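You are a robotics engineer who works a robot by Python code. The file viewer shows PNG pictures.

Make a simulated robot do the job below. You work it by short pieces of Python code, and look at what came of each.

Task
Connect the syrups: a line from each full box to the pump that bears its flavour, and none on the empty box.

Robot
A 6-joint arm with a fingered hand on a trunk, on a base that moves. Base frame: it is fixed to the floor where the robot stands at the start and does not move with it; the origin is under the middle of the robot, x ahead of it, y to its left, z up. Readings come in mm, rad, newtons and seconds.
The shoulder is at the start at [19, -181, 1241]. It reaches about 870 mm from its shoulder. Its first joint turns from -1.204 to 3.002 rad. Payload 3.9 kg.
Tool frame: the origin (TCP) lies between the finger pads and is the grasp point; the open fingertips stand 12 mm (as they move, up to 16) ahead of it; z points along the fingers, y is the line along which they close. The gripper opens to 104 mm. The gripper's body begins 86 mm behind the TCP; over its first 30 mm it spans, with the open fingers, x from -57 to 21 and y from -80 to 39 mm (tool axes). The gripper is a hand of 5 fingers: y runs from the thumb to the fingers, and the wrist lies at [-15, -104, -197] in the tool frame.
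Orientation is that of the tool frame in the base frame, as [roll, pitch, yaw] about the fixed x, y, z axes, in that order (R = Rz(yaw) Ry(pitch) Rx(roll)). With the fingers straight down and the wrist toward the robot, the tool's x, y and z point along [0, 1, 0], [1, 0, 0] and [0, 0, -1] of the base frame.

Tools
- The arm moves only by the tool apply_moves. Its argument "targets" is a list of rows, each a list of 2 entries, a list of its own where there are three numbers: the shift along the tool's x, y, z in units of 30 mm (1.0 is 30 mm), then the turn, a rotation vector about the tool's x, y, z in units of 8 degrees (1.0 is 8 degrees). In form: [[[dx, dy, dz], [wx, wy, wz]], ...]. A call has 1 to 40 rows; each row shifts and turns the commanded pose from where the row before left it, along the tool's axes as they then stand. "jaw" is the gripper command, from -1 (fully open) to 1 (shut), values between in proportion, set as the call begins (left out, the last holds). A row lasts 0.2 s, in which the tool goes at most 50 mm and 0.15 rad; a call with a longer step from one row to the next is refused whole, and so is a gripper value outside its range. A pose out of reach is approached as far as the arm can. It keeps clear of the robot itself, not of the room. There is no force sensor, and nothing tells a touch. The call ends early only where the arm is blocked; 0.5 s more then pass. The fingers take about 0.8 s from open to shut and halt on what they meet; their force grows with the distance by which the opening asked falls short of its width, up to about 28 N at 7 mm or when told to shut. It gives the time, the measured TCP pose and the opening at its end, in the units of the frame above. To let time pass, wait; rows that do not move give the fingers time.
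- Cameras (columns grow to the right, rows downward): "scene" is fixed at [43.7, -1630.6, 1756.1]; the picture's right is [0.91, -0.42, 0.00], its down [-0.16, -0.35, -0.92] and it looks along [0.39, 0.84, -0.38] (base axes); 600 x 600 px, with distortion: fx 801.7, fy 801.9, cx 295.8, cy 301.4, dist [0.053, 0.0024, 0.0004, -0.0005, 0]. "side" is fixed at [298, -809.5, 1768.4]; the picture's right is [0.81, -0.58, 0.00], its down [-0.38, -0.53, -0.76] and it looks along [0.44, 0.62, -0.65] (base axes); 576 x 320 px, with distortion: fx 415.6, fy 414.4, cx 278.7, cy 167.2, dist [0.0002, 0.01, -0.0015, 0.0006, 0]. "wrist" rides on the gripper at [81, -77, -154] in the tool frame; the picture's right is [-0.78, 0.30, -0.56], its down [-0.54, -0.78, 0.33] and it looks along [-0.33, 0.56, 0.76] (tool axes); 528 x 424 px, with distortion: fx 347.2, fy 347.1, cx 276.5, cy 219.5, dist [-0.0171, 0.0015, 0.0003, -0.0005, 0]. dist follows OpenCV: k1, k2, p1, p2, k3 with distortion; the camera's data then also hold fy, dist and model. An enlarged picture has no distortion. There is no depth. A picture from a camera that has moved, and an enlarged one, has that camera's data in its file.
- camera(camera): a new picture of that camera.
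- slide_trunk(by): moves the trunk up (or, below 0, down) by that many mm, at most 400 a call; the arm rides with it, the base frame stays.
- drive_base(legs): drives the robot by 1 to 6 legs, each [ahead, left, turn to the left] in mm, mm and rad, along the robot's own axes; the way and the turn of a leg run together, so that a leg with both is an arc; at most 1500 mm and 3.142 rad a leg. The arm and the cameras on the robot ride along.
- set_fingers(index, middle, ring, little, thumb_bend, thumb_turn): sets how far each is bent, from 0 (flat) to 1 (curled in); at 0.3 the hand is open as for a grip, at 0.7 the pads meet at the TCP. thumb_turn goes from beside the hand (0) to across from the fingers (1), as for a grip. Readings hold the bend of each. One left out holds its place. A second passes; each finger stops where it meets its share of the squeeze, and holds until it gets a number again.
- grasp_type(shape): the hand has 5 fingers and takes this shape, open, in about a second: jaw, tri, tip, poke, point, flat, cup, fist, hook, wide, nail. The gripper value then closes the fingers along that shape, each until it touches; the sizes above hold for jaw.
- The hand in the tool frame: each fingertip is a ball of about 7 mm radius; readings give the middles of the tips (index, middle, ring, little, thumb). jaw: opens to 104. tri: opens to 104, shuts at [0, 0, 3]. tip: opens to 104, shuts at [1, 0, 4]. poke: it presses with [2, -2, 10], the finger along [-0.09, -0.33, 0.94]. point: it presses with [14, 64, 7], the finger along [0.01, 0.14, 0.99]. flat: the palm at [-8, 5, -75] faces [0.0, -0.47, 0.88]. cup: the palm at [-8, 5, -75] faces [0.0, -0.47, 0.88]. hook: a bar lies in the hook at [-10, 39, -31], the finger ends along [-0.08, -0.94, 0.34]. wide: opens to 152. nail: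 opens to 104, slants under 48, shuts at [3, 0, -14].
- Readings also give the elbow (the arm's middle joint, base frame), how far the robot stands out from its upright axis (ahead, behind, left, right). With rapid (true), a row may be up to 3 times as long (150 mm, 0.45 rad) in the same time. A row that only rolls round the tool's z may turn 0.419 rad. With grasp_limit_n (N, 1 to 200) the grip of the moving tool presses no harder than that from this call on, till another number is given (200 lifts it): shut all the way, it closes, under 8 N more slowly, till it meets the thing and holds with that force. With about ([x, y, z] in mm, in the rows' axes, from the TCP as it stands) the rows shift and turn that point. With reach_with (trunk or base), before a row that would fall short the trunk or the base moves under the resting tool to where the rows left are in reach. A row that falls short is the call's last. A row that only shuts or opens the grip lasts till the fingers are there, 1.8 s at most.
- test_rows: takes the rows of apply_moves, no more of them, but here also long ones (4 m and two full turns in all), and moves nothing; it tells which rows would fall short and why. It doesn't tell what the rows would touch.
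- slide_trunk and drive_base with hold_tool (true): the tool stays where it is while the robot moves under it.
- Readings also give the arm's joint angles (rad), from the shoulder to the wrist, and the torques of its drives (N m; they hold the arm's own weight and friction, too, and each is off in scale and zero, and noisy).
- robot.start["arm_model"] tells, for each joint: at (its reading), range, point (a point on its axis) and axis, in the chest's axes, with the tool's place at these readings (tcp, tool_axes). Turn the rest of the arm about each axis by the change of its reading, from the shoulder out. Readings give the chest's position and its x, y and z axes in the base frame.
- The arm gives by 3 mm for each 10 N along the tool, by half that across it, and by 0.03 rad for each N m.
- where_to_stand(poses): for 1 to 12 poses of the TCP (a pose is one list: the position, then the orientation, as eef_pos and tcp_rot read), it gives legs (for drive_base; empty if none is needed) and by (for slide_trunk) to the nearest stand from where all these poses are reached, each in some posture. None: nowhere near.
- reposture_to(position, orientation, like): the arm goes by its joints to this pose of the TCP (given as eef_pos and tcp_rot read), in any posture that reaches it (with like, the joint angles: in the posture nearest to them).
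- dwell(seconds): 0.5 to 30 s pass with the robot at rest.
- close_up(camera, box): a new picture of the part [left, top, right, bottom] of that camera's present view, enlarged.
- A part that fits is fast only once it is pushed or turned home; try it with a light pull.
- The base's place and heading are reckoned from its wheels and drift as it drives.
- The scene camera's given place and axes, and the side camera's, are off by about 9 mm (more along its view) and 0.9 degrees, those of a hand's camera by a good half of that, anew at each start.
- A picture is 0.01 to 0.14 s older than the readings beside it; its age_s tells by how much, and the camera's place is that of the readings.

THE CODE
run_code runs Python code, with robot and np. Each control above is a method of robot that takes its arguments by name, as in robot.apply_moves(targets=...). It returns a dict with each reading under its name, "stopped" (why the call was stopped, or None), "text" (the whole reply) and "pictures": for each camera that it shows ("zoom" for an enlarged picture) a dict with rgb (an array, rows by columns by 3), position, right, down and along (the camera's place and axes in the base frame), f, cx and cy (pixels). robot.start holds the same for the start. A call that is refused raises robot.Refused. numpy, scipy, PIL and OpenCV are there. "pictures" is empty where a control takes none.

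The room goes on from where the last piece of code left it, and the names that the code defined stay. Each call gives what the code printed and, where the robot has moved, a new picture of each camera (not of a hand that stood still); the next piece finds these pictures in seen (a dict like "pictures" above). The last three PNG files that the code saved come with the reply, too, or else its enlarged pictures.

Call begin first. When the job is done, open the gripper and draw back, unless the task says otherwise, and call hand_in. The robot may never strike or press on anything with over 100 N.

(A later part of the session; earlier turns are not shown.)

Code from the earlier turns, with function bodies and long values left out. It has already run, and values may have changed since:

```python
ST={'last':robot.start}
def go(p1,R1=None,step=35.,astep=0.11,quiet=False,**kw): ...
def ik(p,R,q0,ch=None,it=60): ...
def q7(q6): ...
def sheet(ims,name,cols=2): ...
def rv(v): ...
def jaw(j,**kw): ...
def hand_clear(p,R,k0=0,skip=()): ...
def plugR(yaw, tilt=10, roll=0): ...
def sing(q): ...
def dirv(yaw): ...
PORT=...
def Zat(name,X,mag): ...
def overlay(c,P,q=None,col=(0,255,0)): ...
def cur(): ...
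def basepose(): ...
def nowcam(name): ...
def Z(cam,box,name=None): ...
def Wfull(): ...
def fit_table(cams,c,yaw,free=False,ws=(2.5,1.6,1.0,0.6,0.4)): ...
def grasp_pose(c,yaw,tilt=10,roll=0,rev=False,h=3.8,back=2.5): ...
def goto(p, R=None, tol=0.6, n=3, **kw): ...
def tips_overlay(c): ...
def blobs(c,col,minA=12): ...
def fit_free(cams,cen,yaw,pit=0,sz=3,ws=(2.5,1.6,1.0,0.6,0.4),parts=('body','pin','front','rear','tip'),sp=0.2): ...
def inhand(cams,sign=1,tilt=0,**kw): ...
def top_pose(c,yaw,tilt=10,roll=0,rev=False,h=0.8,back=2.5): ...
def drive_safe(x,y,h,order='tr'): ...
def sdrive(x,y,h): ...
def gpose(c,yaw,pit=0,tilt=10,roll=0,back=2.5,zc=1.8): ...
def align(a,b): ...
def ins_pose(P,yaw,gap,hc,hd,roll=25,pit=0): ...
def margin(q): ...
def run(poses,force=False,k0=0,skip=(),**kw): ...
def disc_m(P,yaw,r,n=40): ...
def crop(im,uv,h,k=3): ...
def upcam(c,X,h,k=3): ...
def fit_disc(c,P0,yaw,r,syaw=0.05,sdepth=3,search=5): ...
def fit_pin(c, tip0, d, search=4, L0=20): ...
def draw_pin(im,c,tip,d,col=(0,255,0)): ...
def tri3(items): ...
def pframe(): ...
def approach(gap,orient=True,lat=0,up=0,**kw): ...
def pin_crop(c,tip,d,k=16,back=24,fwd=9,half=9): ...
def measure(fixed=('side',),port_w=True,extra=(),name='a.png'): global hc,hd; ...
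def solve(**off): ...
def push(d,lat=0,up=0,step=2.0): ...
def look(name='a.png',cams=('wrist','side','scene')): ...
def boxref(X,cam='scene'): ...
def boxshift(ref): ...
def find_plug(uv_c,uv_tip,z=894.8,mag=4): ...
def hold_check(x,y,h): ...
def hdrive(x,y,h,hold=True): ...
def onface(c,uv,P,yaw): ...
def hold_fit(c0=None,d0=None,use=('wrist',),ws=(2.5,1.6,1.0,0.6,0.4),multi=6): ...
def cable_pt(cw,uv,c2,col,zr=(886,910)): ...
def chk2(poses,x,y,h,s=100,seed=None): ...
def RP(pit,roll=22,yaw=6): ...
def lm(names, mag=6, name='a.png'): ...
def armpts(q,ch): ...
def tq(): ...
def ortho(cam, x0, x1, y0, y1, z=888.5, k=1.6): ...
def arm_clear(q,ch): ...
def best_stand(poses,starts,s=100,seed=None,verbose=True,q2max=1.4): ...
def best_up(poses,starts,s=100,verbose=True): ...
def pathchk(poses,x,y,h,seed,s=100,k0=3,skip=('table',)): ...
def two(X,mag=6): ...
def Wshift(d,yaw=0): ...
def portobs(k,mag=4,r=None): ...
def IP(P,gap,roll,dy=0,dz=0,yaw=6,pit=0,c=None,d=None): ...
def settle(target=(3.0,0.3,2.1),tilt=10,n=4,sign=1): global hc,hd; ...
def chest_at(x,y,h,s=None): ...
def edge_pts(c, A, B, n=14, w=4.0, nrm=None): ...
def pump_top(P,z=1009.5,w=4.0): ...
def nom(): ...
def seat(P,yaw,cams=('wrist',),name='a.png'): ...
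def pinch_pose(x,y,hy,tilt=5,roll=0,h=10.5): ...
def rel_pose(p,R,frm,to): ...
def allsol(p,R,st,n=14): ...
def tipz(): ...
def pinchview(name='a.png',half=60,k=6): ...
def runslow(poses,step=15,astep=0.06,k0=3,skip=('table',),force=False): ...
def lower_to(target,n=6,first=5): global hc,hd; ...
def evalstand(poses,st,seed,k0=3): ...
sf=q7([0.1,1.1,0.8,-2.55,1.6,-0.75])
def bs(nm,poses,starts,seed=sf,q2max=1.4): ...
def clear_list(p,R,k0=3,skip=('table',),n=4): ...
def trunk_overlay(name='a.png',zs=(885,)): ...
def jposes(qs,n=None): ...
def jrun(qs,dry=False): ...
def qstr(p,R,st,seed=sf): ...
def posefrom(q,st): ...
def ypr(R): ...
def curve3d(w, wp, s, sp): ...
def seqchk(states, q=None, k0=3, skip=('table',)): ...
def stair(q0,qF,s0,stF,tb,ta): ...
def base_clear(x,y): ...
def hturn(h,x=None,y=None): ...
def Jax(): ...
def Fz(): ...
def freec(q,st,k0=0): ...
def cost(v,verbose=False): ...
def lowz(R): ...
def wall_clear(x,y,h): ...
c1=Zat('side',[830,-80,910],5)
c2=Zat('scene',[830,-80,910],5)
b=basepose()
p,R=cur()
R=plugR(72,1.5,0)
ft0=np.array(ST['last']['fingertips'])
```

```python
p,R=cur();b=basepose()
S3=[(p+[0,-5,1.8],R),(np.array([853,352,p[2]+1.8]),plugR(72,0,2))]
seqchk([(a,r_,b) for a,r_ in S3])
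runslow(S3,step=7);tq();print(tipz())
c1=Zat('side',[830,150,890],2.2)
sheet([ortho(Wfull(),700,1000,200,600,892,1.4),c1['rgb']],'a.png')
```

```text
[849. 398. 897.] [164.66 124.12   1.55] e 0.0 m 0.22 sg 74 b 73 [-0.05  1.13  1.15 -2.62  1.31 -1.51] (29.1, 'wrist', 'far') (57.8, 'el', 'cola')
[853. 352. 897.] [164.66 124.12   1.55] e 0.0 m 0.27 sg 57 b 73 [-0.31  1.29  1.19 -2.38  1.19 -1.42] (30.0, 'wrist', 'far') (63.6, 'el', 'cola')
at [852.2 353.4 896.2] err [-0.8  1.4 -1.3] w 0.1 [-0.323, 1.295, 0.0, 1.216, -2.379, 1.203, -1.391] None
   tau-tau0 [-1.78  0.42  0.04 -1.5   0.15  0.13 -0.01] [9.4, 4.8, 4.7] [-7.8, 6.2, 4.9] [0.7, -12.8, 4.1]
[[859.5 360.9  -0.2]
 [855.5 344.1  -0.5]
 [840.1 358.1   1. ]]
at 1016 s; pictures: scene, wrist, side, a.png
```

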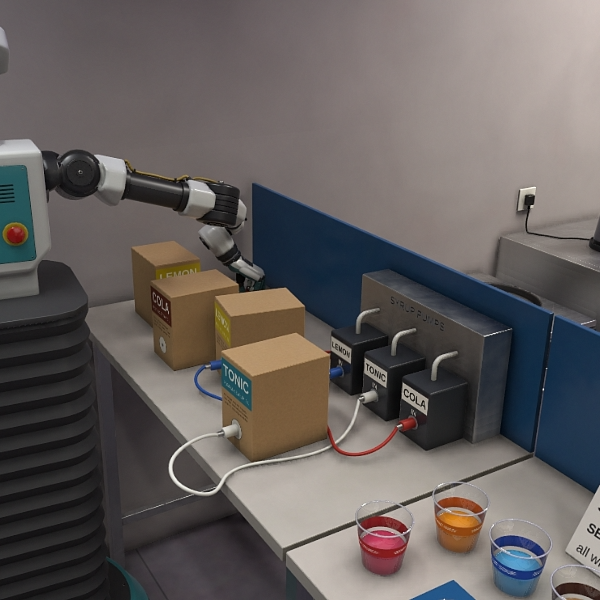

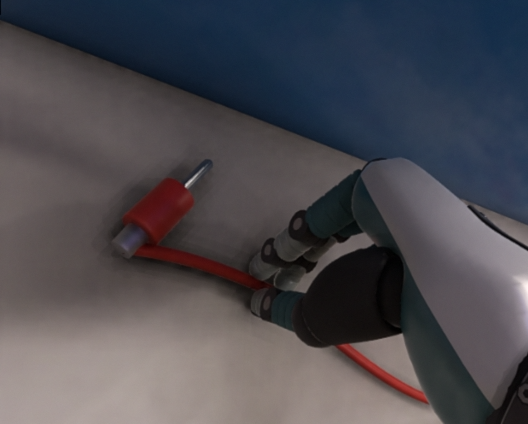

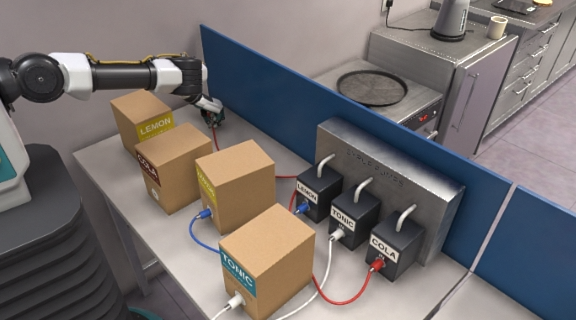

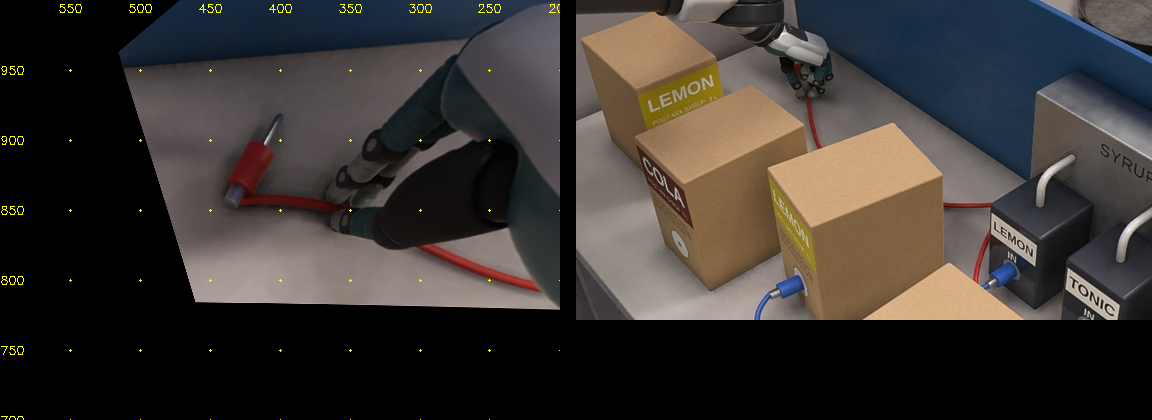

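```python
p,R=cur();go(p+[0,0,2],R,quiet=True)
hturn(1.5,160,95)
p,R=cur();b=basepose();print(tipz())
S3=[(np.array([838,343,p[2]+0.5]),plugR(75,0,7)),(np.array([824,330,p[2]+1.0]),plugR(80,0,12))]
seqchk([(a,r_,b) for a,r_ in S3])
runslow(S3,step=7);tq();print(tipz())
sheet([ortho(Wfull(),700,1000,200,600,892,1.4)],'a.png',1)
```

```text
hold check err 0.0 marg 0.23 sing 56 base 73 (49.7, 'el', 'cola') [ 0.02  1.1   1.11 -2.63  1.32 -1.6 ]
  base [156.57  92.68   1.5 ] tool [850.7 354.9 897.8] None
[[858.9 359.7   1.4]
 [854.8 342.9   1.1]
 [839.4 356.9   2.6]]
[838. 343. 898.] [156.3   92.78   1.5 ] e 0.0 m 0.23 sg 70 b 84 [-0.05  1.16  1.12 -2.46  1.26 -1.66] (35.4, 'wrist', 'far') (46.9, 'el', 'cola')
[824. 330. 899.] [156.3   92.78   1.5 ] e 0.0 m 0.43 sg 60 b 84 [-0.21  1.25  1.15 -2.24  1.15 -1.72] (38.8, 'wrist', 'far') (63.9, 'el', 'cola')
at [823.7 329.8 900. ] err [-0.3 -0.2  1.2] w 0.1 [-0.271, 1.285, 0.0, 1.197, -2.211, 1.127, -1.663] None
   tau-tau0 [-1.03  0.44  0.09 -1.4   0.41  0.1  -0.08] [9.4, 4.8, 4.7] [-7.8, 6.2, 4.9] [0.7, -12.8, 4.1]
[[829.  338.4   2.9]
 [827.3 321.2   2.4]
 [810.6 332.8   7.1]]
at 1020 s; pictures: scene, wrist, side, a.png
```

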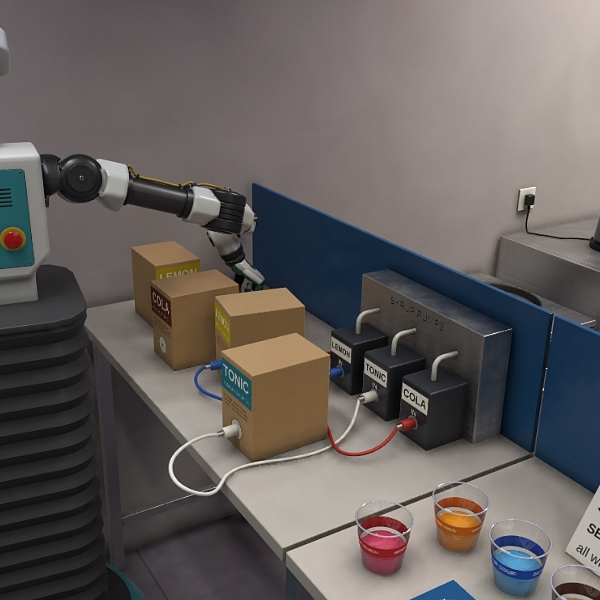

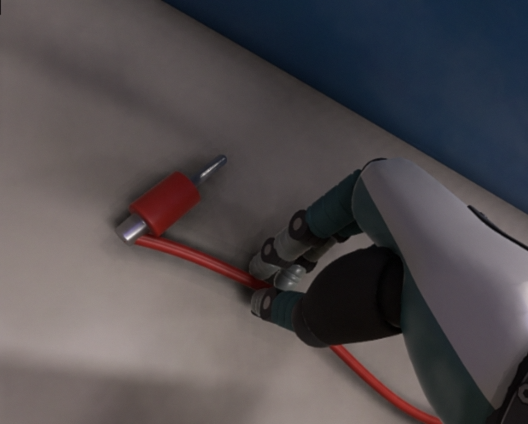

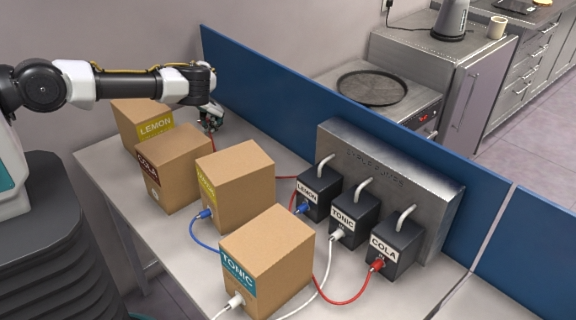

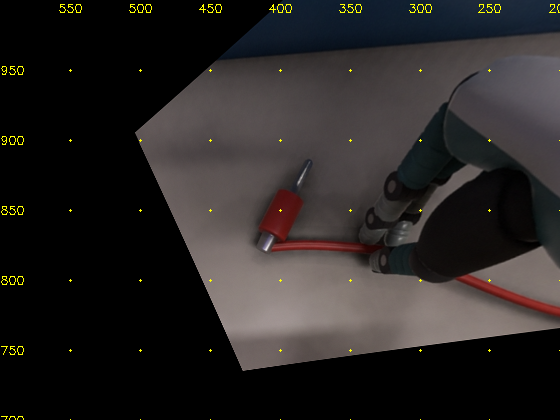

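```python
jaw(0.6,grasp_limit_n=12);p,R=cur()
runslow([(p+[3,4,10],R),(p+[15,12,30],plugR(76,0,9))],step=8)
sheet([ortho(Wfull(),700,1000,200,600,892,1.8)],'a.png',1)
```

```text
jaw 0.6 w 20.9 [0.61, 0.62, 0.95, 0.96, 0.62, 1.0] [[9.1, 18.7, 4.3], [-9.2, 18.3, 3.7], [-25.0, -6.3, -56.3], [-35.9, -7.9, -61.7], [0.0, -18.3, 3.4]]
at [838.6 342.5 929.9] err [-0.1  1.  -0.2] w 21.5 [-0.187, 1.302, 0.0, 1.197, -2.267, 1.232, -1.621] None
at 1023 s; pictures: scene, wrist, side, a.png
```

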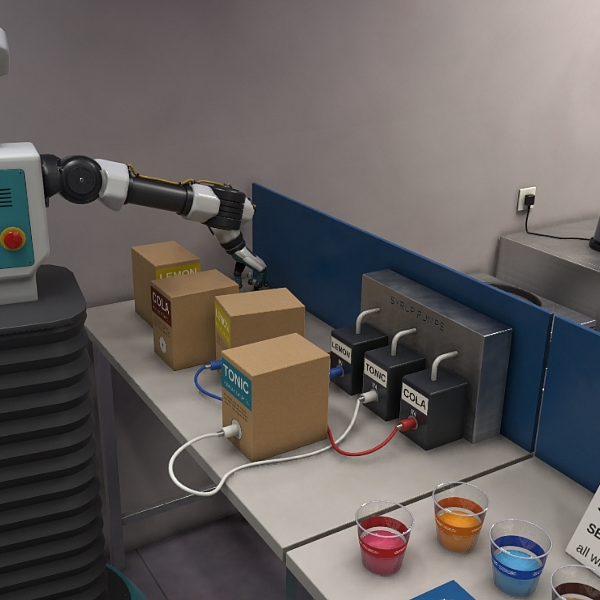

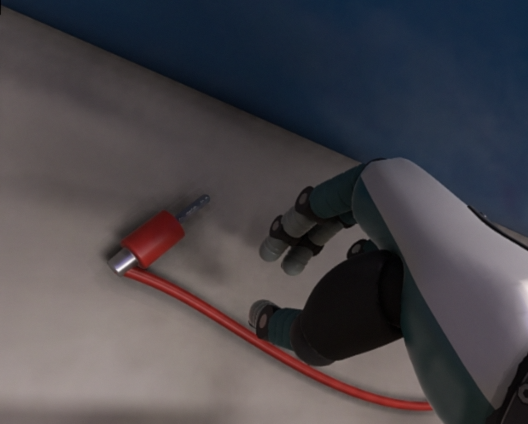

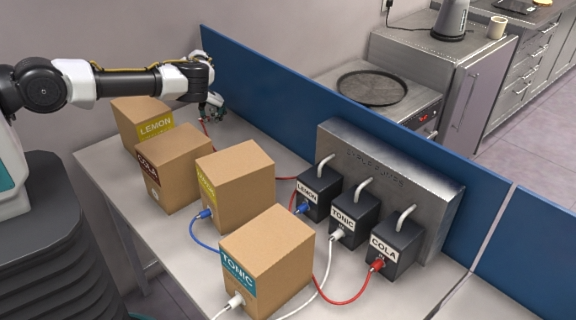

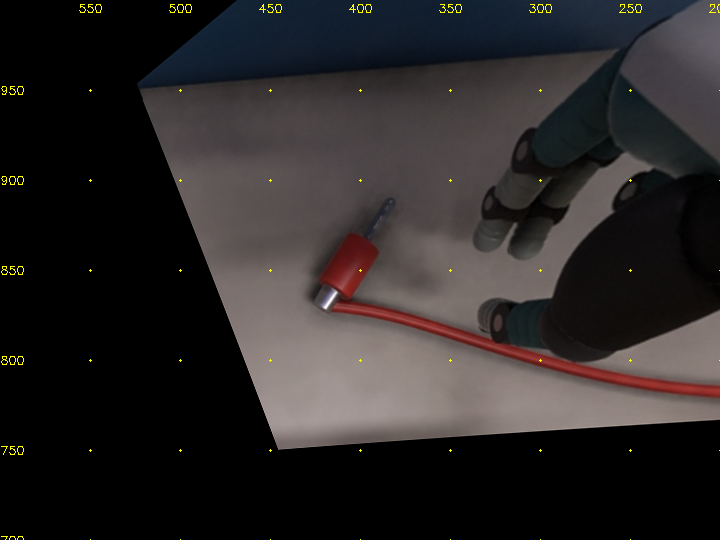

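```python
jaw(0.97,grasp_limit_n=12)
hturn(1.55,162,118)
b=basepose();Rs=plugR(80,0,6);ftm=np.array(ST['last']['fingertips'])[[0,1,4]];z0=lowz(Rs)+2.0
S4=[(np.array([866,360,z0+15]),Rs),(np.array([866,362,z0]),Rs),(np.array([869,400,z0]),Rs),(np.array([870,428,z0]),Rs)]
seqchk([(a,r_,b) for a,r_ in S4]+[([863,450,z0],plugR(85,0,8),b)])
runslow(S4[:2],step=8);print(tipz());pinchview()
```

```text
jaw 0.97 w 0.0 [0.71, 0.71, 0.97, 0.98, 0.7, 1.0] [[8.0, 3.2, 3.6], [-9.5, 4.1, 3.5], [-25.2, -7.7, -58.2], [-35.4, -9.0, -64.0], [-0.5, -2.9, 2.0]]
hold check err 25.6 marg 0.06 sing 3 base 76 (103.2, 'el', 'cola') [-1.09  1.86  1.21 -1.57  0.65 -1.31]
NO DRIVE
[866. 360. 912.] [156.4   92.78   1.5 ] e 0.0 m 0.35 sg 59 b 84 [ 0.07  1.13  1.01 -2.51  1.22 -1.84] (45.8, 'pipI', 'part') (63.7, 'el', 'cola')
[866. 362. 897.] [156.4   92.78   1.5 ] e 0.0 m 0.31 sg 69 b 84 [ 0.1   1.09  0.96 -2.55  1.19 -1.86] (45.6, 'pipI', 'part') (49.8, 'el', 'cola')
[869. 400. 897.] [156.4   92.78   1.5 ] e 0.0 m 0.14 sg 67 b 84 [ 0.33  0.99  0.83 -2.72  1.21 -1.96] (38.7, 'pipI', 'part') (39.4, 'el', 'cola')
[870. 428. 897.] [156.4   92.78   1.5 ] e 0.0 m 0.02 sg 57 b 84 [ 0.49  0.92  0.69 -2.84  1.19 -2.01] (34.7, 'pipI', 'part') (39.9, 'el', 'far')
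[863. 450. 897.] [156.4   92.78   1.5 ] e 0.0 m 0.01 sg 49 b 84 [ 0.58  0.89  0.61 -2.85  1.15 -2.14] (27.8, 'cam', 'wall') (35.8, 'el', 'far')
at [867.3 360.7 896.7] err [ 1.3 -1.3 -0.7] w 0.0 [0.051, 1.114, 0.0, 1.014, -2.529, 1.201, -1.82] None
[[871.5 368.1   1.2]
 [869.3 350.7   1.3]
 [864.2 360.7   3.5]]
at 1026 s; pictures: scene, wrist, side, a.png
```

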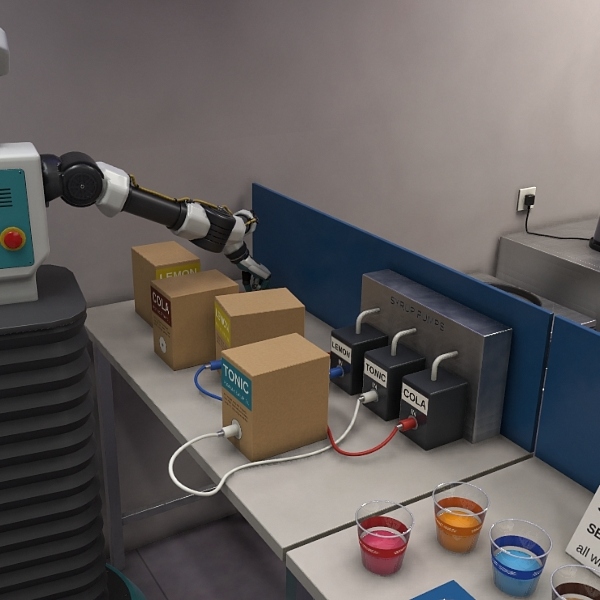

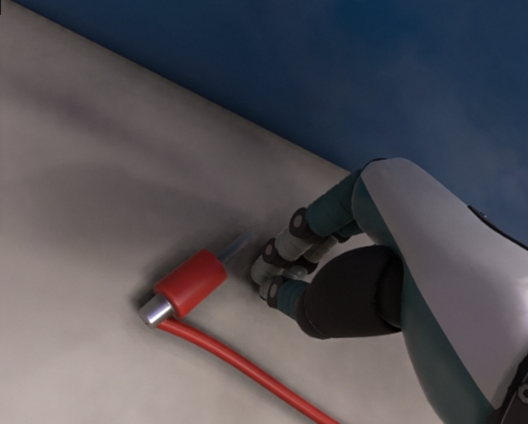

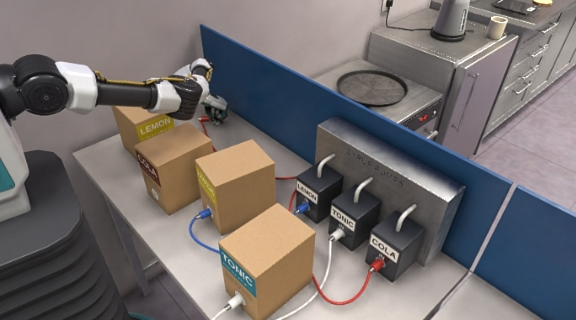

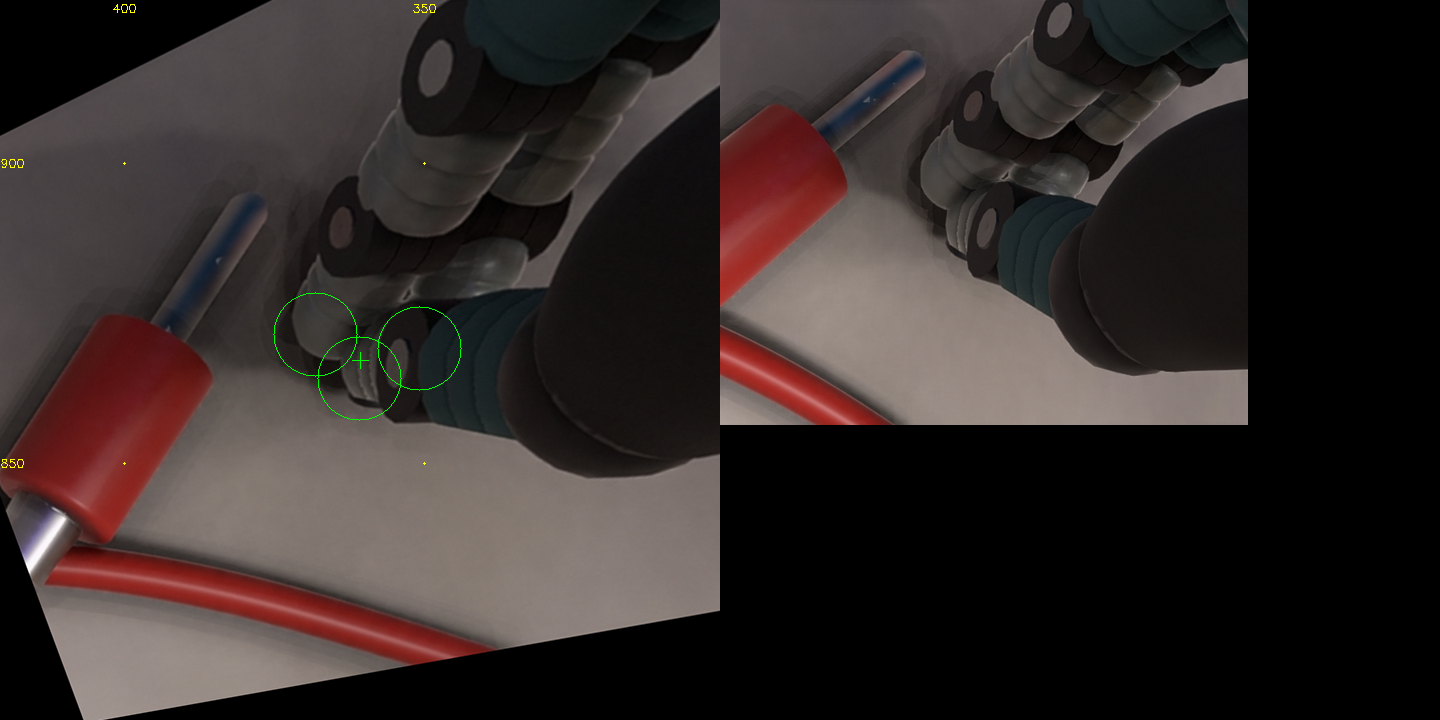

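```python
z0=cur()[0][2]+0.7
runslow([(np.array([872,365,z0]),Rs),(np.array([875,405,z0]),Rs)],step=6);print(tipz())
hturn(1.56,162,122)
pinchview(half=80,k=4)
```

```text
at [873.4 404.7 896.1] err [-1.6 -0.3 -1.3] w 0.0 [0.326, 0.99, 0.0, 0.834, -2.724, 1.22, -1.951] None
[[877.6 412.    0.6]
 [875.4 394.6   0.7]
 [870.3 404.7   2.9]]
hold check err 0.0 marg 0.13 sing 65 base 76 (42.6, 'el', 'cola') [-0.01  1.16  0.95 -2.45  1.15 -1.81]
  base [163.3  120.96   1.56] tool [873.6 402.2 896. ] None
at 1030 s; pictures: scene, wrist, side, a.png
```

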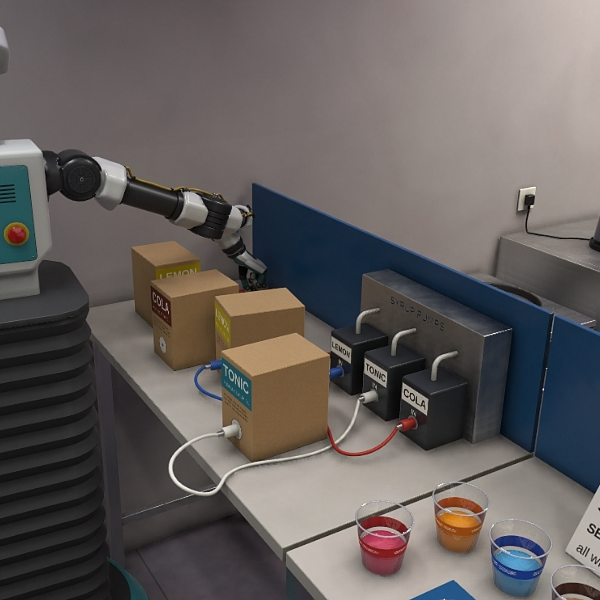

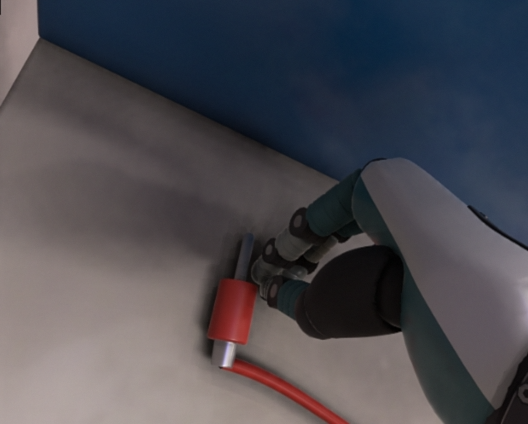

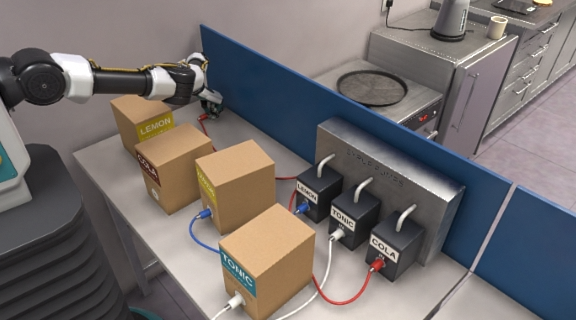

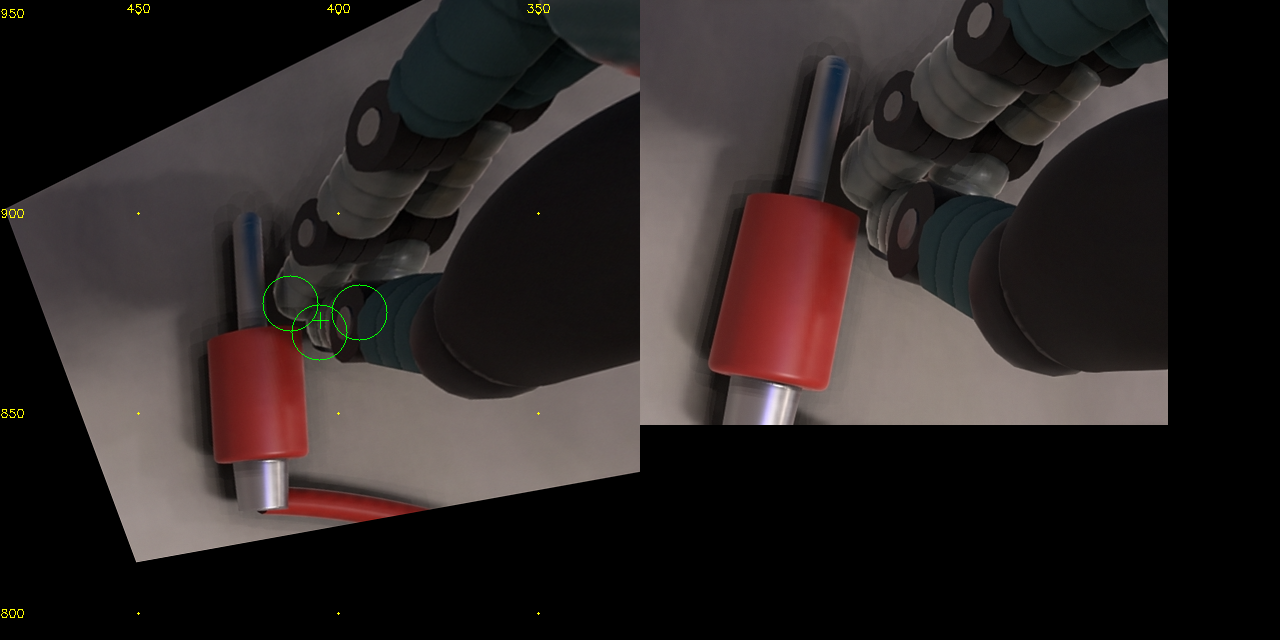

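```python
z0=897.3;b=basepose()
S4=[(np.array([879,420,z0]),Rs),(np.array([877,438,z0]),Rs),(np.array([868,453,z0]),plugR(83,0,7))]
seqchk([(a,r_,b) for a,r_ in S4])
runslow(S4,step=6);print(tipz())
p,R=cur();runslow([(p+[4,-8,1],R),(p+[2,-12,32],R)],step=8)
sheet([ortho(Wfull(),740,1000,300,600,894,2.2)],'a.png',1)
```

```text
[879. 420. 897.] [162.85 124.17   1.56] e 0.0 m 0.32 sg 64 b 75 [ 0.13  1.1   0.87 -2.54  1.16 -1.88] (26.6, 'pipI', 'part') (67.3, 'el', 'cola')
[877. 438. 897.] [162.85 124.17   1.56] e 0.0 m 0.24 sg 63 b 75 [ 0.23  1.06  0.82 -2.62  1.18 -1.92] (26.6, 'pipI', 'part') (54.2, 'el', 'far')
[868. 453. 897.] [162.85 124.17   1.56] e 0.0 m 0.23 sg 64 b 75 [ 0.27  1.04  0.81 -2.63  1.18 -1.97] (23.4, 'cam', 'wall') (48.0, 'el', 'far')
at [868.7 453.4 897.4] err [0.7 0.4 0.1] w 0.0 [0.223, 1.052, 0.0, 0.862, -2.611, 1.197, -1.939] None
[[872.4 461.    1.9]
 [871.2 443.5   1.9]
 [865.6 453.2   4.2]]
at [870.3 440.9 930. ] err [-0.4 -0.5  0.6] w 0.0 [0.108, 1.159, 0.0, 0.974, -2.484, 1.237, -1.887] None
at 1034 s; pictures: scene, wrist, side, a.png
```

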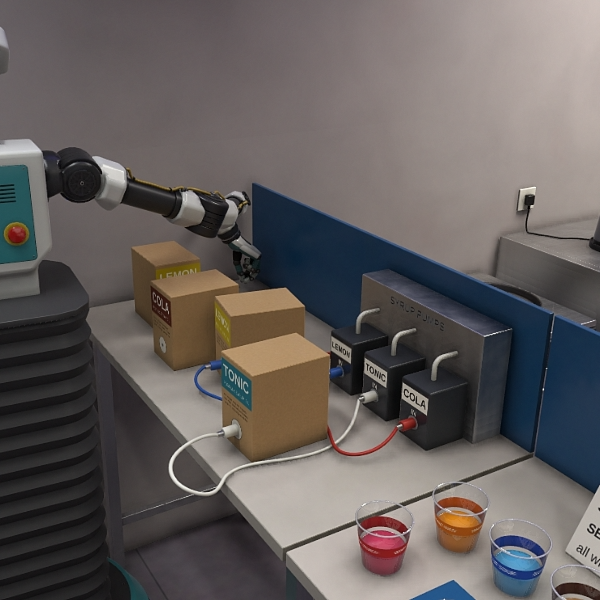

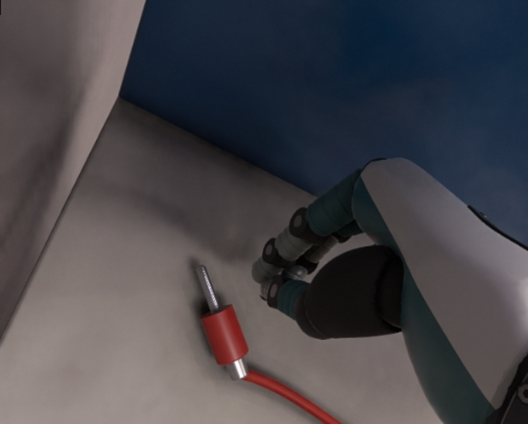

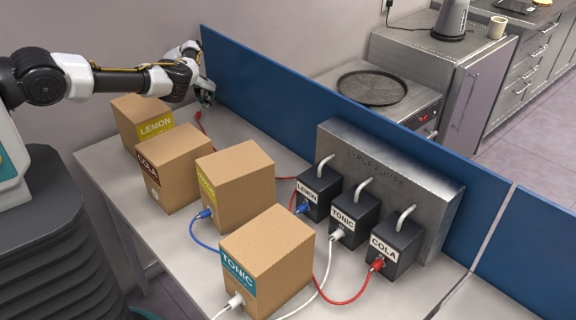

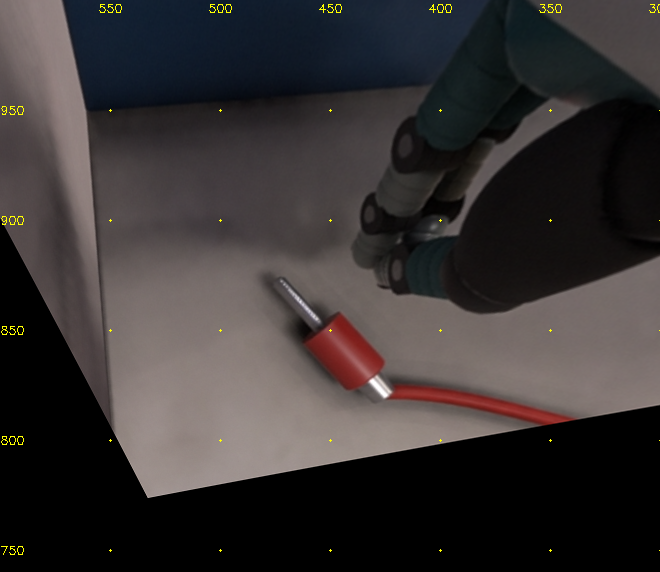

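```python
cw=Zat('wrist',[850,452,894],3.2)
c,yaw,ov=fit_table([cw],[841,443],42);sheet(ov,'a.png',1)
p,R=gpose(c,yaw,0,10,0,3);print(clear_list(p,R,3,n=3))
for st in (tuple(basepose()),(165,135,1.6),(165,145,1.65),(165,150,1.68),(150,145,1.65),(180,148,1.65)):
    print(np.round(st,2),round(wall_clear(*st)),round(base_clear(*st[:2])),qstr(p,R,st),qstr(p+[0,0,60],R,st))
```

```text
centre [840.1 444.6 894.9] yaw 42.8 pitch 0.3 dims [10.3 29.5  3.1 29.7] inl [0.99]
[(27, 'wrist', 'far'), (30, 'cam', 'wall'), (80, 'pipI', 'part')]
[162.86 124.07   1.56] 40 75 -- [ 0.26  1.04  1.11 -2.81  1.7  -1.15] cl  58 sg 75 m0.05
[165.  135.    1.6] 40 72 [ 0.15  1.02  1.02 -2.78  1.56 -1.07] cl  30 sg 75 m0.08 [ 0.09  1.16  1.16 -2.63  1.66 -1.04] cl  71 sg 66 m0.23
[165.   145.     1.65] 43 71 [-0.02  1.12  1.06 -2.61  1.51 -0.98] cl  51 sg 69 m0.26 [-0.15  1.31  1.18 -2.4   1.56 -0.91] cl  64 sg 50 m0.45
[165.   150.     1.68] 44 70 [-0.14  1.19  1.08 -2.5   1.47 -0.92] cl  65 sg 63 m0.36 [-0.34  1.42  1.19 -2.21  1.45 -0.83] cl  59 sg 33 m0.56
[150.   145.     1.65] 42 86 [ 0.01  1.12  0.99 -2.63  1.48 -1.03] cl  48 sg 67 m0.24 [-0.11  1.29  1.12 -2.42  1.54 -0.97] cl  67 sg 51 m0.44
[180.   148.     1.65] 42 56 [-0.07  1.14  1.13 -2.58  1.54 -0.92] cl  57 sg 70 m0.29 [-0.2   1.33  1.25 -2.35  1.57 -0.85] cl  61 sg 47 m0.44
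at 1034 s; pictures: a.png
```

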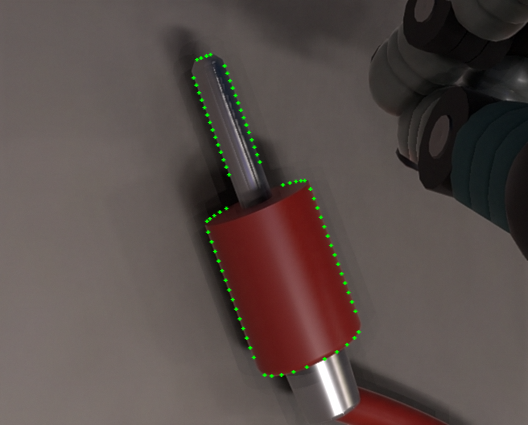

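```python
c1=Z('scene',[40,480,160,600]);b=basepose()
pts=np.array([[b[0]+284*np.cos(a),b[1]+284*np.sin(a),z] for a in np.linspace(0,6.28,90) for z in (300,)])
im=overlay(c1,pts);c1b=dict(c1);c1b['rgb']=im
im=overlay(c1b,np.array([[436,471,z] for z in range(0,800,20)],float),col=(255,255,0))
c2=Z('side',[0,150,300,320]);sheet([im,c2['rgb']],'a.png')
```

```text
at 1034 s; pictures: a.png
```

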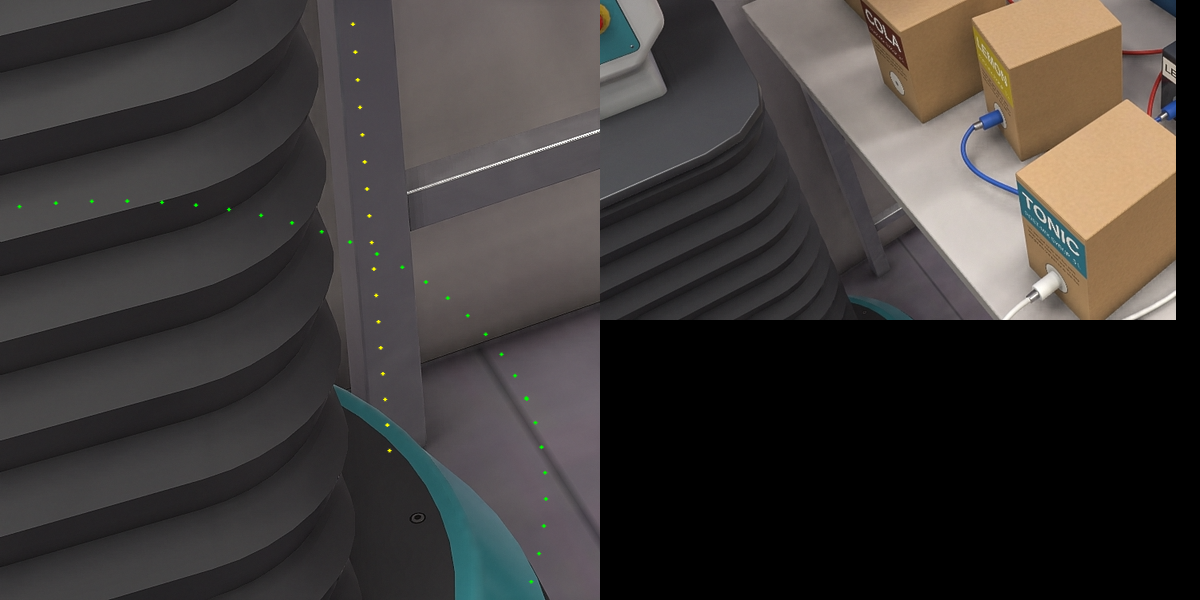

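```python
jaw(0.25)
pg,Rg=gpose(c,yaw,0,10,0,3)
seqchk([(None,None,(165,135,1.6)),(pg+[0,0,35],Rg,(165,135,1.6)),(None,None,(165,145,1.65)),(pg,Rg,(165,145,1.65))])
if hturn(1.6,165,138) and runslow([(pg+[0,0,35],Rg)],step=12,astep=0.08) and hturn(1.65,165,146):
    print(basepose(),ST['last']['joint angles'])
    cw=Zat('wrist',c+14*dirv(yaw),3.2);c,yaw,ov=fit_table([cw],c,yaw);sheet(ov,'a.png',1)
```

```text
jaw 0.25 w 39.6 [0.56, 0.55, 0.95, 0.96, 0.55, 1.0] [[8.2, 25.7, 2.8], [-8.7, 25.7, 3.7], [-25.3, -6.5, -55.1], [-36.7, -8.2, -62.7], [-0.2, -27.9, 3.0]]
[870. 441. 930.] [165.  135.    1.6] e 0.0 m 0.37 sg 55 b 71 [-0.06  1.25  0.98 -2.33  1.16 -1.82] (33.1, 'pipI', 'part') (83.9, 'fore', 'part')
[838. 442. 932.] [165.  135.    1.6] e 0.0 m 0.17 sg 57 b 71 [ 0.11  1.1   1.11 -2.69  1.62 -1.05] (29.1, 'cam', 'wall') (58.7, 'el', 'far')
[838. 442. 932.] [165.   145.     1.65] e 0.0 m 0.19 sg 59 b 70 [-0.09  1.22  1.14 -2.49  1.55 -0.94] (30.4, 'cam', 'wall') (61.7, 'el', 'far')
[838. 442. 897.] [165.   145.     1.65] e 0.0 m 0.26 sg 61 b 70 [-0.02  1.12  1.06 -2.61  1.51 -0.98] (26.8, 'wrist', 'far') (51.5, 'el', 'far')
hold check err 0.0 marg 0.37 sing 53 base 71 (83.2, 'fore', 'part') [-0.12  1.27  1.   -2.29  1.14 -1.8 ]
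  base [160.86 140.72   1.59] tool [870.2 439.  930. ] None
at [837.3 443.4 932.6] err [-0.4  1.1  0.9] w 40.0 [0.051, 1.133, 0.0, 1.157, -2.641, 1.62, -1.009] None
hold check err 0.0 marg 0.21 sing 58 base 70 (64.2, 'fore', 'wall') [-0.13  1.24  1.16 -2.46  1.54 -0.91]
  base [167.67 144.49   1.65] tool [837.1 443.2 932.1] None
[166.082 148.715   1.646] [-0.141, 1.25, 0.0, 1.176, -2.449, 1.546, -0.904]
centre [839.3 444.2 894.9] yaw 42.2 pitch 0.5 dims [10.3 29.5  3.1 29.7] inl [0.97]
at 1041 s; pictures: scene, wrist, side, a.png
```

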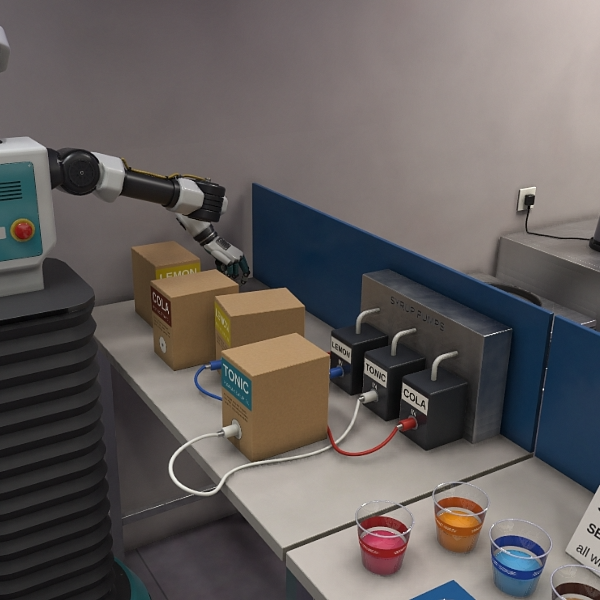

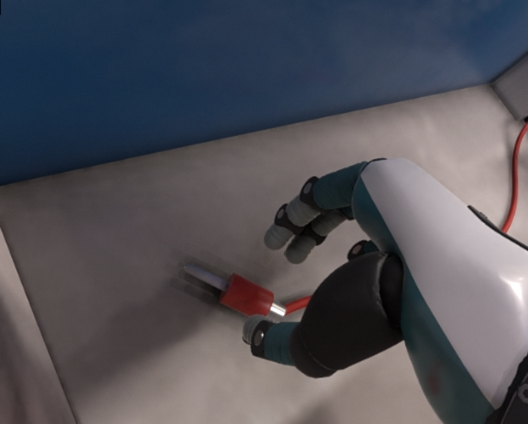

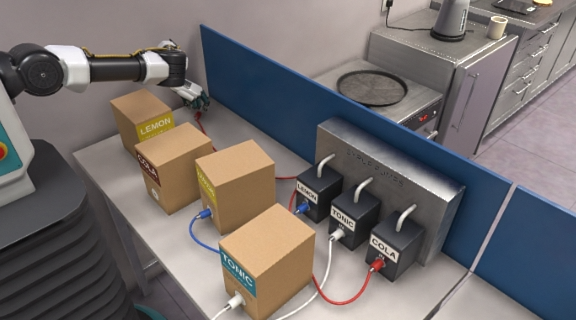

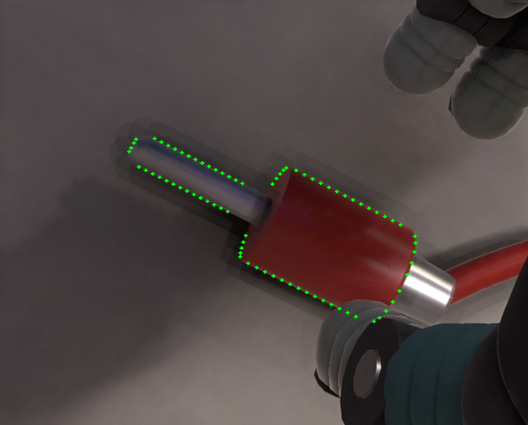

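```python
c0_=np.array([2.8,0.3,0.5]);d0_=np.array([0.985,0,0.174]);CPp=PORT['CP'][0]
for roll in (18,24):
    poses=[IP(CPp,30,roll,dz=70,c=c0_,d=d0_),IP(CPp,20,roll,c=c0_,d=d0_),IP(CPp,-32,roll,c=c0_,d=d0_)]
    b=bs('roll %d'%roll,poses,[(-150,100,1.0),(-200,0,1.1),(-120,150,0.8)],sf)
    print([clear_list(p,R,0,n=2) for p,R in poses])
```

```text
roll 18 hand (-4.2, 'pipI', 'cola') score 1.30 stand (-183,128,0.96) [([-0.09, 1.31, 1.6, -2.15, 1.66, -0.61], (138.9, 'fore', 'cola'), 46), ([0.18, 1.0, 1.24, -2.52, 1.64, -0.92], (57.8, 'fore', 'cola'), 84)]
[[(58, 'pipI', 'cola'), (158, 'pipI', 'lemon')], [(29, 'cam', 'cola'), (140, 'cam', 'far')], [(-4, 'pipI', 'cola'), (101, 'pipI', 'lemon')]]
roll 24 hand (-4.2, 'pipI', 'cola') score 1.30 stand (-134,102,0.92) [([-0.1, 1.28, 1.76, -2.12, 1.65, -0.49], (135.3, 'fore', 'cola'), 48), ([0.1, 0.99, 1.43, -2.43, 1.64, -0.79], (53.6, 'fore', 'cola'), 88)]
[[(58, 'pipI', 'cola'), (158, 'pipI', 'lemon')], [(30, 'cam', 'cola'), (133, 'cam', 'lemon')], [(-4, 'pipI', 'cola'), (100, 'pipI', 'lemon')]]
at 1041 s; pictures: none, as the robot has not moved
```

```python
stC=np.array([-183,125,0.96])
for P_,hy,tilt,roll in (((440,40,1115),6,15,10),((440,60,1115),10,20,10),((440,40,1115),15,20,5),((450,80,1115),10,20,10),((430,80,1115),15,25,5),((430,80,1115),20,20,5)):
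    for st in (stC,stC+[0,-60,0],stC+[0,-100,0.03]):
        print(P_,hy,tilt,roll,st,qstr(P_,plugR(hy,tilt,roll),st))
```

```text
(440, 40, 1115) 6 15 10 [-183.    125.      0.96] --
(440, 40, 1115) 6 15 10 [-183.     65.      0.96] [-0.39  1.98  1.69 -1.66  1.44 -0.36] cl 245 sg 53 m0.56
(440, 40, 1115) 6 15 10 [-183.     25.      0.99] --
(440, 60, 1115) 10 20 10 [-183.    125.      0.96] --
(440, 60, 1115) 10 20 10 [-183.     65.      0.96] --
(440, 60, 1115) 10 20 10 [-183.     25.      0.99] --
(440, 40, 1115) 15 20 5 [-183.    125.      0.96] --
(440, 40, 1115) 15 20 5 [-183.     65.      0.96] [-0.38  1.98  1.8  -1.83  1.45 -0.34] cl 249 sg 44 m0.56
(440, 40, 1115) 15 20 5 [-183.     25.      0.99] --
(450, 80, 1115) 10 20 10 [-183.    125.      0.96] --
(450, 80, 1115) 10 20 10 [-183.     65.      0.96] --
(450, 80, 1115) 10 20 10 [-183.     25.      0.99] --
(430, 80, 1115) 15 25 5 [-183.    125.      0.96] --
(430, 80, 1115) 15 25 5 [-183.     65.      0.96] --
(430, 80, 1115) 15 25 5 [-183.     25.      0.99] --
(430, 80, 1115) 20 20 5 [-183.    125.      0.96] --
(430, 80, 1115) 20 20 5 [-183.     65.      0.96] --
(430, 80, 1115) 20 20 5 [-183.     25.      0.99] --
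at 1041 s; pictures: none, as the robot has not moved
```

```python
for v in ([0.15,1.36,1.72,-2.35,1.65,-0.9],[0.2,1.33,1.72,-2.3,1.75,-0.9],[0.15,1.33,1.8,-2.3,1.7,-0.7],[0.2,1.33,1.8,-2.3,1.7,-1.0],[0.12,1.35,1.7,-2.3,1.75,-0.6]):
    q=np.array(q7(v));p,R=posefrom(q,(0,0,0));print(v,p.round(),'ang %.0f d %.0f'%(np.degrees(np.arctan2(p[1],p[0])),np.hypot(*p[:2])),ypr(R),round(sing(q)),round(margin(q),2))
```

```text
[0.15, 1.36, 1.72, -2.35, 1.65, -0.9] [ 411. -541. 1112.] ang -53 d 679 [-23.2  26.1  12.1] 43 0.36
[0.2, 1.33, 1.72, -2.3, 1.75, -0.9] [ 402. -524. 1114.] ang -52 d 660 [-26.3  21.9  15.1] 45 0.26
[0.15, 1.33, 1.8, -2.3, 1.7, -0.7] [ 408. -502. 1107.] ang -51 d 647 [-28.9  27.3  18.7] 45 0.31
[0.2, 1.33, 1.8, -2.3, 1.7, -1.0] [ 414. -494. 1122.] ang -50 d 645 [-15.2  23.3  13.9] 45 0.31
[0.12, 1.35, 1.7, -2.3, 1.75, -0.6] [ 384. -545. 1094.] ang -55 d 667 [-41.7  25.   17. ] 43 0.26
at 1041 s; pictures: none, as the robot has not moved
```

```python
qcar=np.array(q7([0.22,1.34,1.8,-2.3,1.7,-0.95]));p_,R_=posefrom(qcar,(0,0,0));print(p_.round(),ypr(R_),sing(qcar))
pg,Rg=gpose(c,yaw,0,10,0,3);s0=basepose()
qL,e=ik(pg+[0,-5,45],Rg,sf,chest_at(*s0),80);print(qL.round(2),e)
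stF=np.array([135,-15,1.14])
stair(qL,qcar,s0,stF,[np.array([0.3,0.3]),np.array([0.65,0.65]),np.array([0.9,0.9])],[0.4,0.8,1.0])
print()
for st in ((135,-15,1.14),(125,-50,1.0),(-20,-53,1.0),(-195,-55,1.0)):
    p,R=posefrom(qcar,st);print(st,p.round(),ypr(R),hand_clear(p,R),arm_clear(qcar,chest_at(*st)),round(base_clear(*st[:2])))
```

```text
[ 419. -499. 1134.] [-17.2  25.8  14.6] 43.508697661415944
[-0.16  1.28  0.    1.18 -2.41  1.54 -0.9 ] 0.008767709940319097
[156.76  99.6    1.14] [883.  27. 942.] [13.2 10.  -0. ] (24.5, 'palm2', 'lemon') (68.4, 'fore', 'wall') 53
[156.76  99.6    1.14] [ 859.  150. 1008.] [26.  14.5  9. ] (24.5, 'palm2', 'lemon') (90.2, 'fore', 'lemon') 52
[145.88  42.3    1.14] [ 849.   93. 1008.] [26.  14.5  9. ] (39.0, 'mcpL', 'lemon') (125.8, 'el', 'lemon') 52
[145.88  42.3    1.14] [ 803.  183. 1091.] [40.6 21.7 14. ] (39.0, 'mcpL', 'lemon') (125.8, 'el', 'lemon') 47
[138.11   1.37   1.14] [ 795.  142. 1091.] [40.6 21.7 14. ] (79.1, 'pipL', 'cola') (141.1, 'up', 'lemon') 47
[138.11   1.37   1.14] [ 766.  174. 1134.] [48.1 25.8 14.6] (78.9, 'pipL', 'cola') (147.1, 'up', 'lemon') 44

(135, -15, 1.14) [ 763.  157. 1134.] [48.1 25.8 14.6] (82.3, 'pipL', 'cola') (157.0, 'up', 'lemon') 117
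(125, -50, 1.0) [ 771.   33. 1134.] [40.1 25.8 14.6] (50.6, 'tm', 'lemon') (147.8, 'up', 'tonic') 131
(-20, -53, 1.0) [ 626.   30. 1134.] [40.1 25.8 14.6] (47.1, 'tm', 'lemon') (169.7, 'up', 'tonic') 268
(-195, -55, 1.0) [ 451.   28. 1134.] [40.1 25.8 14.6] (76.4, 'ti', 'cola') (268.8, 'el', 'tonic') 251
at 1041 s; pictures: none, as the robot has not moved
```

```python
def stair2(q0,qF,s0,stF,tb,ta):
    qa,sa=q0,s0
    for b_,a_ in zip(tb,ta):
        for qb,sb in ((qa,s0+(stF-s0)*b_),(q0+(qF-q0)*a_,s0+(stF-s0)*b_)):
            hc=(1e9,);ac=(1e9,)
            for t in np.linspace(0,1,7):
                q=qa+(qb-qa)*t;s=sa+(sb-sa)*t;p,R=posefrom(q,s);hc=min(hc,hand_clear(p,R,0,('table',)));ac=min(ac,arm_clear(q,chest_at(*s)))
            print(sb.round(2),p.round(),ypr(R),hc,ac,round(sing(q)),round(base_clear(*sb[:2])));qa,sa=qb,sb
stF=np.array([125,-10,1.16])
stair2(qL,qcar,s0,stF,[0.42,0.8,1.0],[0.45,0.9,1.0])
print()
pH,RH=IP(CPp,35,18,dz=40,c=c0_,d=d0_);qH,e=ik(pH,RH,sf,chest_at(*stC),80);print(qH.round(2),e)
stair2(qcar,qH,np.array([-195,-55,1.0]),stC,[0.3,0.65,1.0],[0.35,0.7,1.0])
```

```text
[148.83  82.05   1.44] [864. 228. 942.] [30.5 10.  -0. ] (35.6, 'cam', 'wall') (68.4, 'fore', 'wall') 53 93
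[148.83  82.05   1.44] [ 796.  351. 1018.] [45.1 15.3  9.9] (55.0, 'wrist', 'far') (99.1, 'el', 'cola') 51 93
[133.22  21.74   1.26] [ 819.  167. 1018.] [34.5 15.3  9.9] (67.0, 'neck', 'far') (129.7, 'up', 'cola') 51 115
[133.22  21.74   1.26] [ 753.  254. 1113.] [51.1 23.7 14.4] (68.5, 'palm4', 'cola') (129.7, 'up', 'lemon') 45 115
[125.   -10.     1.16] [ 765.  161. 1113.] [45.5 23.7 14.4] (68.3, 'pipL', 'cola') (144.3, 'up', 'lemon') 45 127
[125.   -10.     1.16] [ 749.  175. 1134.] [49.3 25.8 14.6] (68.3, 'pipL', 'cola') (150.4, 'up', 'lemon') 44 127

[-0.09  1.23  0.    1.58 -2.24  1.65 -0.62] 0.0001581748623850975
[-191.4    -1.      0.99] [ 455.   74. 1134.] [39.4 25.8 14.6] (69.6, 'ti', 'cola') (268.8, 'el', 'tonic') 44 198
[-191.4    -1.      0.99] [ 451.   50. 1074.] [29.  20.3 18. ] (44.9, 'pipI', 'cola') (220.5, 'fore', 'cola') 48 198
[-187.2    62.      0.97] [ 456.  104. 1074.] [28.2 20.3 18. ] (29.5, 'pipI', 'cola') (216.1, 'fore', 'cola') 48 136
[-187.2    62.      0.97] [ 445.   72. 1016.] [16.9 14.5 19. ] (29.5, 'pipI', 'cola') (162.5, 'fore', 'cola') 53 136
[-183.    125.      0.96] [ 450.  126. 1016.] [16.1 14.5 19. ] (38.1, 'pipI', 'cola') (158.0, 'fore', 'cola') 53 74
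[-183.    125.      0.96] [435.  92. 968.] [ 6. 10. 18.] (38.1, 'pipI', 'cola') (115.4, 'fore', 'cola') 57 74
at 1041 s; pictures: none, as the robot has not moved
```

```python
pg,Rg=gpose(c,yaw,0,10,0,3)
goto(pg+[0,0,16],Rg,step=8,n=1);p,R=cur()
hc,hd,o=hold_fit(R.T@(c-p),R.T@dirv(yaw))
tau0=np.array(ST['last']['joint torques'])
o=lower_to((2.8,0.3,0.0))
print(hc,hd,tipz());sheet([o[0],tips_overlay(Zat('wrist',cur()[0],3))],'a.png')
```

```text
goto 1 at [837.  442.3 911.6] err [ 0.1  0.3 -1.1] [-0.3 -0.1 -0.2] w 40.0 None
  in tool: centre [ 1.6 -1.  14.7] tilt 12.0 side 0.9 tip [45.1 -0.3 24. ] inl [0.91]
  in tool: centre [ 2.3 -0.9  2.9] tilt 12.3 side 1.0 tip [45.7 -0.1 12.4] inl [0.94]
   tau-tau0 [-1.05  0.82  0.06  0.59  0.13 -0.21  0.02] [8.2, 25.7, 2.8] [-8.7, 25.7, 3.7] [-0.2, -27.9, 3.0]
   tipz [6.9 3.1 4.9]
  in tool: centre [2.  0.8 2. ] tilt 11.1 side 0.5 tip [45.6  1.1 10.6] inl [0.91]
   tau-tau0 [ 0.31 -0.07  0.    0.31 -0.02 -0.22  0.06] [8.2, 25.7, 2.8] [-8.7, 25.7, 3.7] [-0.2, -27.9, 3.0]
   tipz [5.6 1.8 3.6]
  in tool: centre [2.6 0.4 0.7] tilt 11.7 side 0.8 tip [46.1  1.   9.7] inl [0.9]
   tau-tau0 [ 0.23  0.15  0.09  0.23 -0.05 -0.18  0.01] [8.2, 25.7, 2.8] [-8.7, 25.7, 3.7] [-0.2, -27.9, 3.0]
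   tipz [ 2.8 -1.   0.8]
  in tool: centre [ 2.9  0.4 -0.1] tilt 11.7 side 0.7 tip [46.4  1.   8.9] inl [0.93]
   tau-tau0 [ 0.32  0.12 -0.16  0.42 -0.02 -0.23 -0.01] [8.2, 25.7, 2.8] [-8.7, 25.7, 3.7] [-0.2, -27.9, 3.0]
   tipz [4.  0.2 2.2]
[ 2.886  0.387 -0.058] [0.979 0.013 0.202] [[861.5 431.1   4. ]
 [849.3 420.    0.2]
 [819.5 465.3   2.2]]
at 1045 s; pictures: scene, wrist, side, a.png
```

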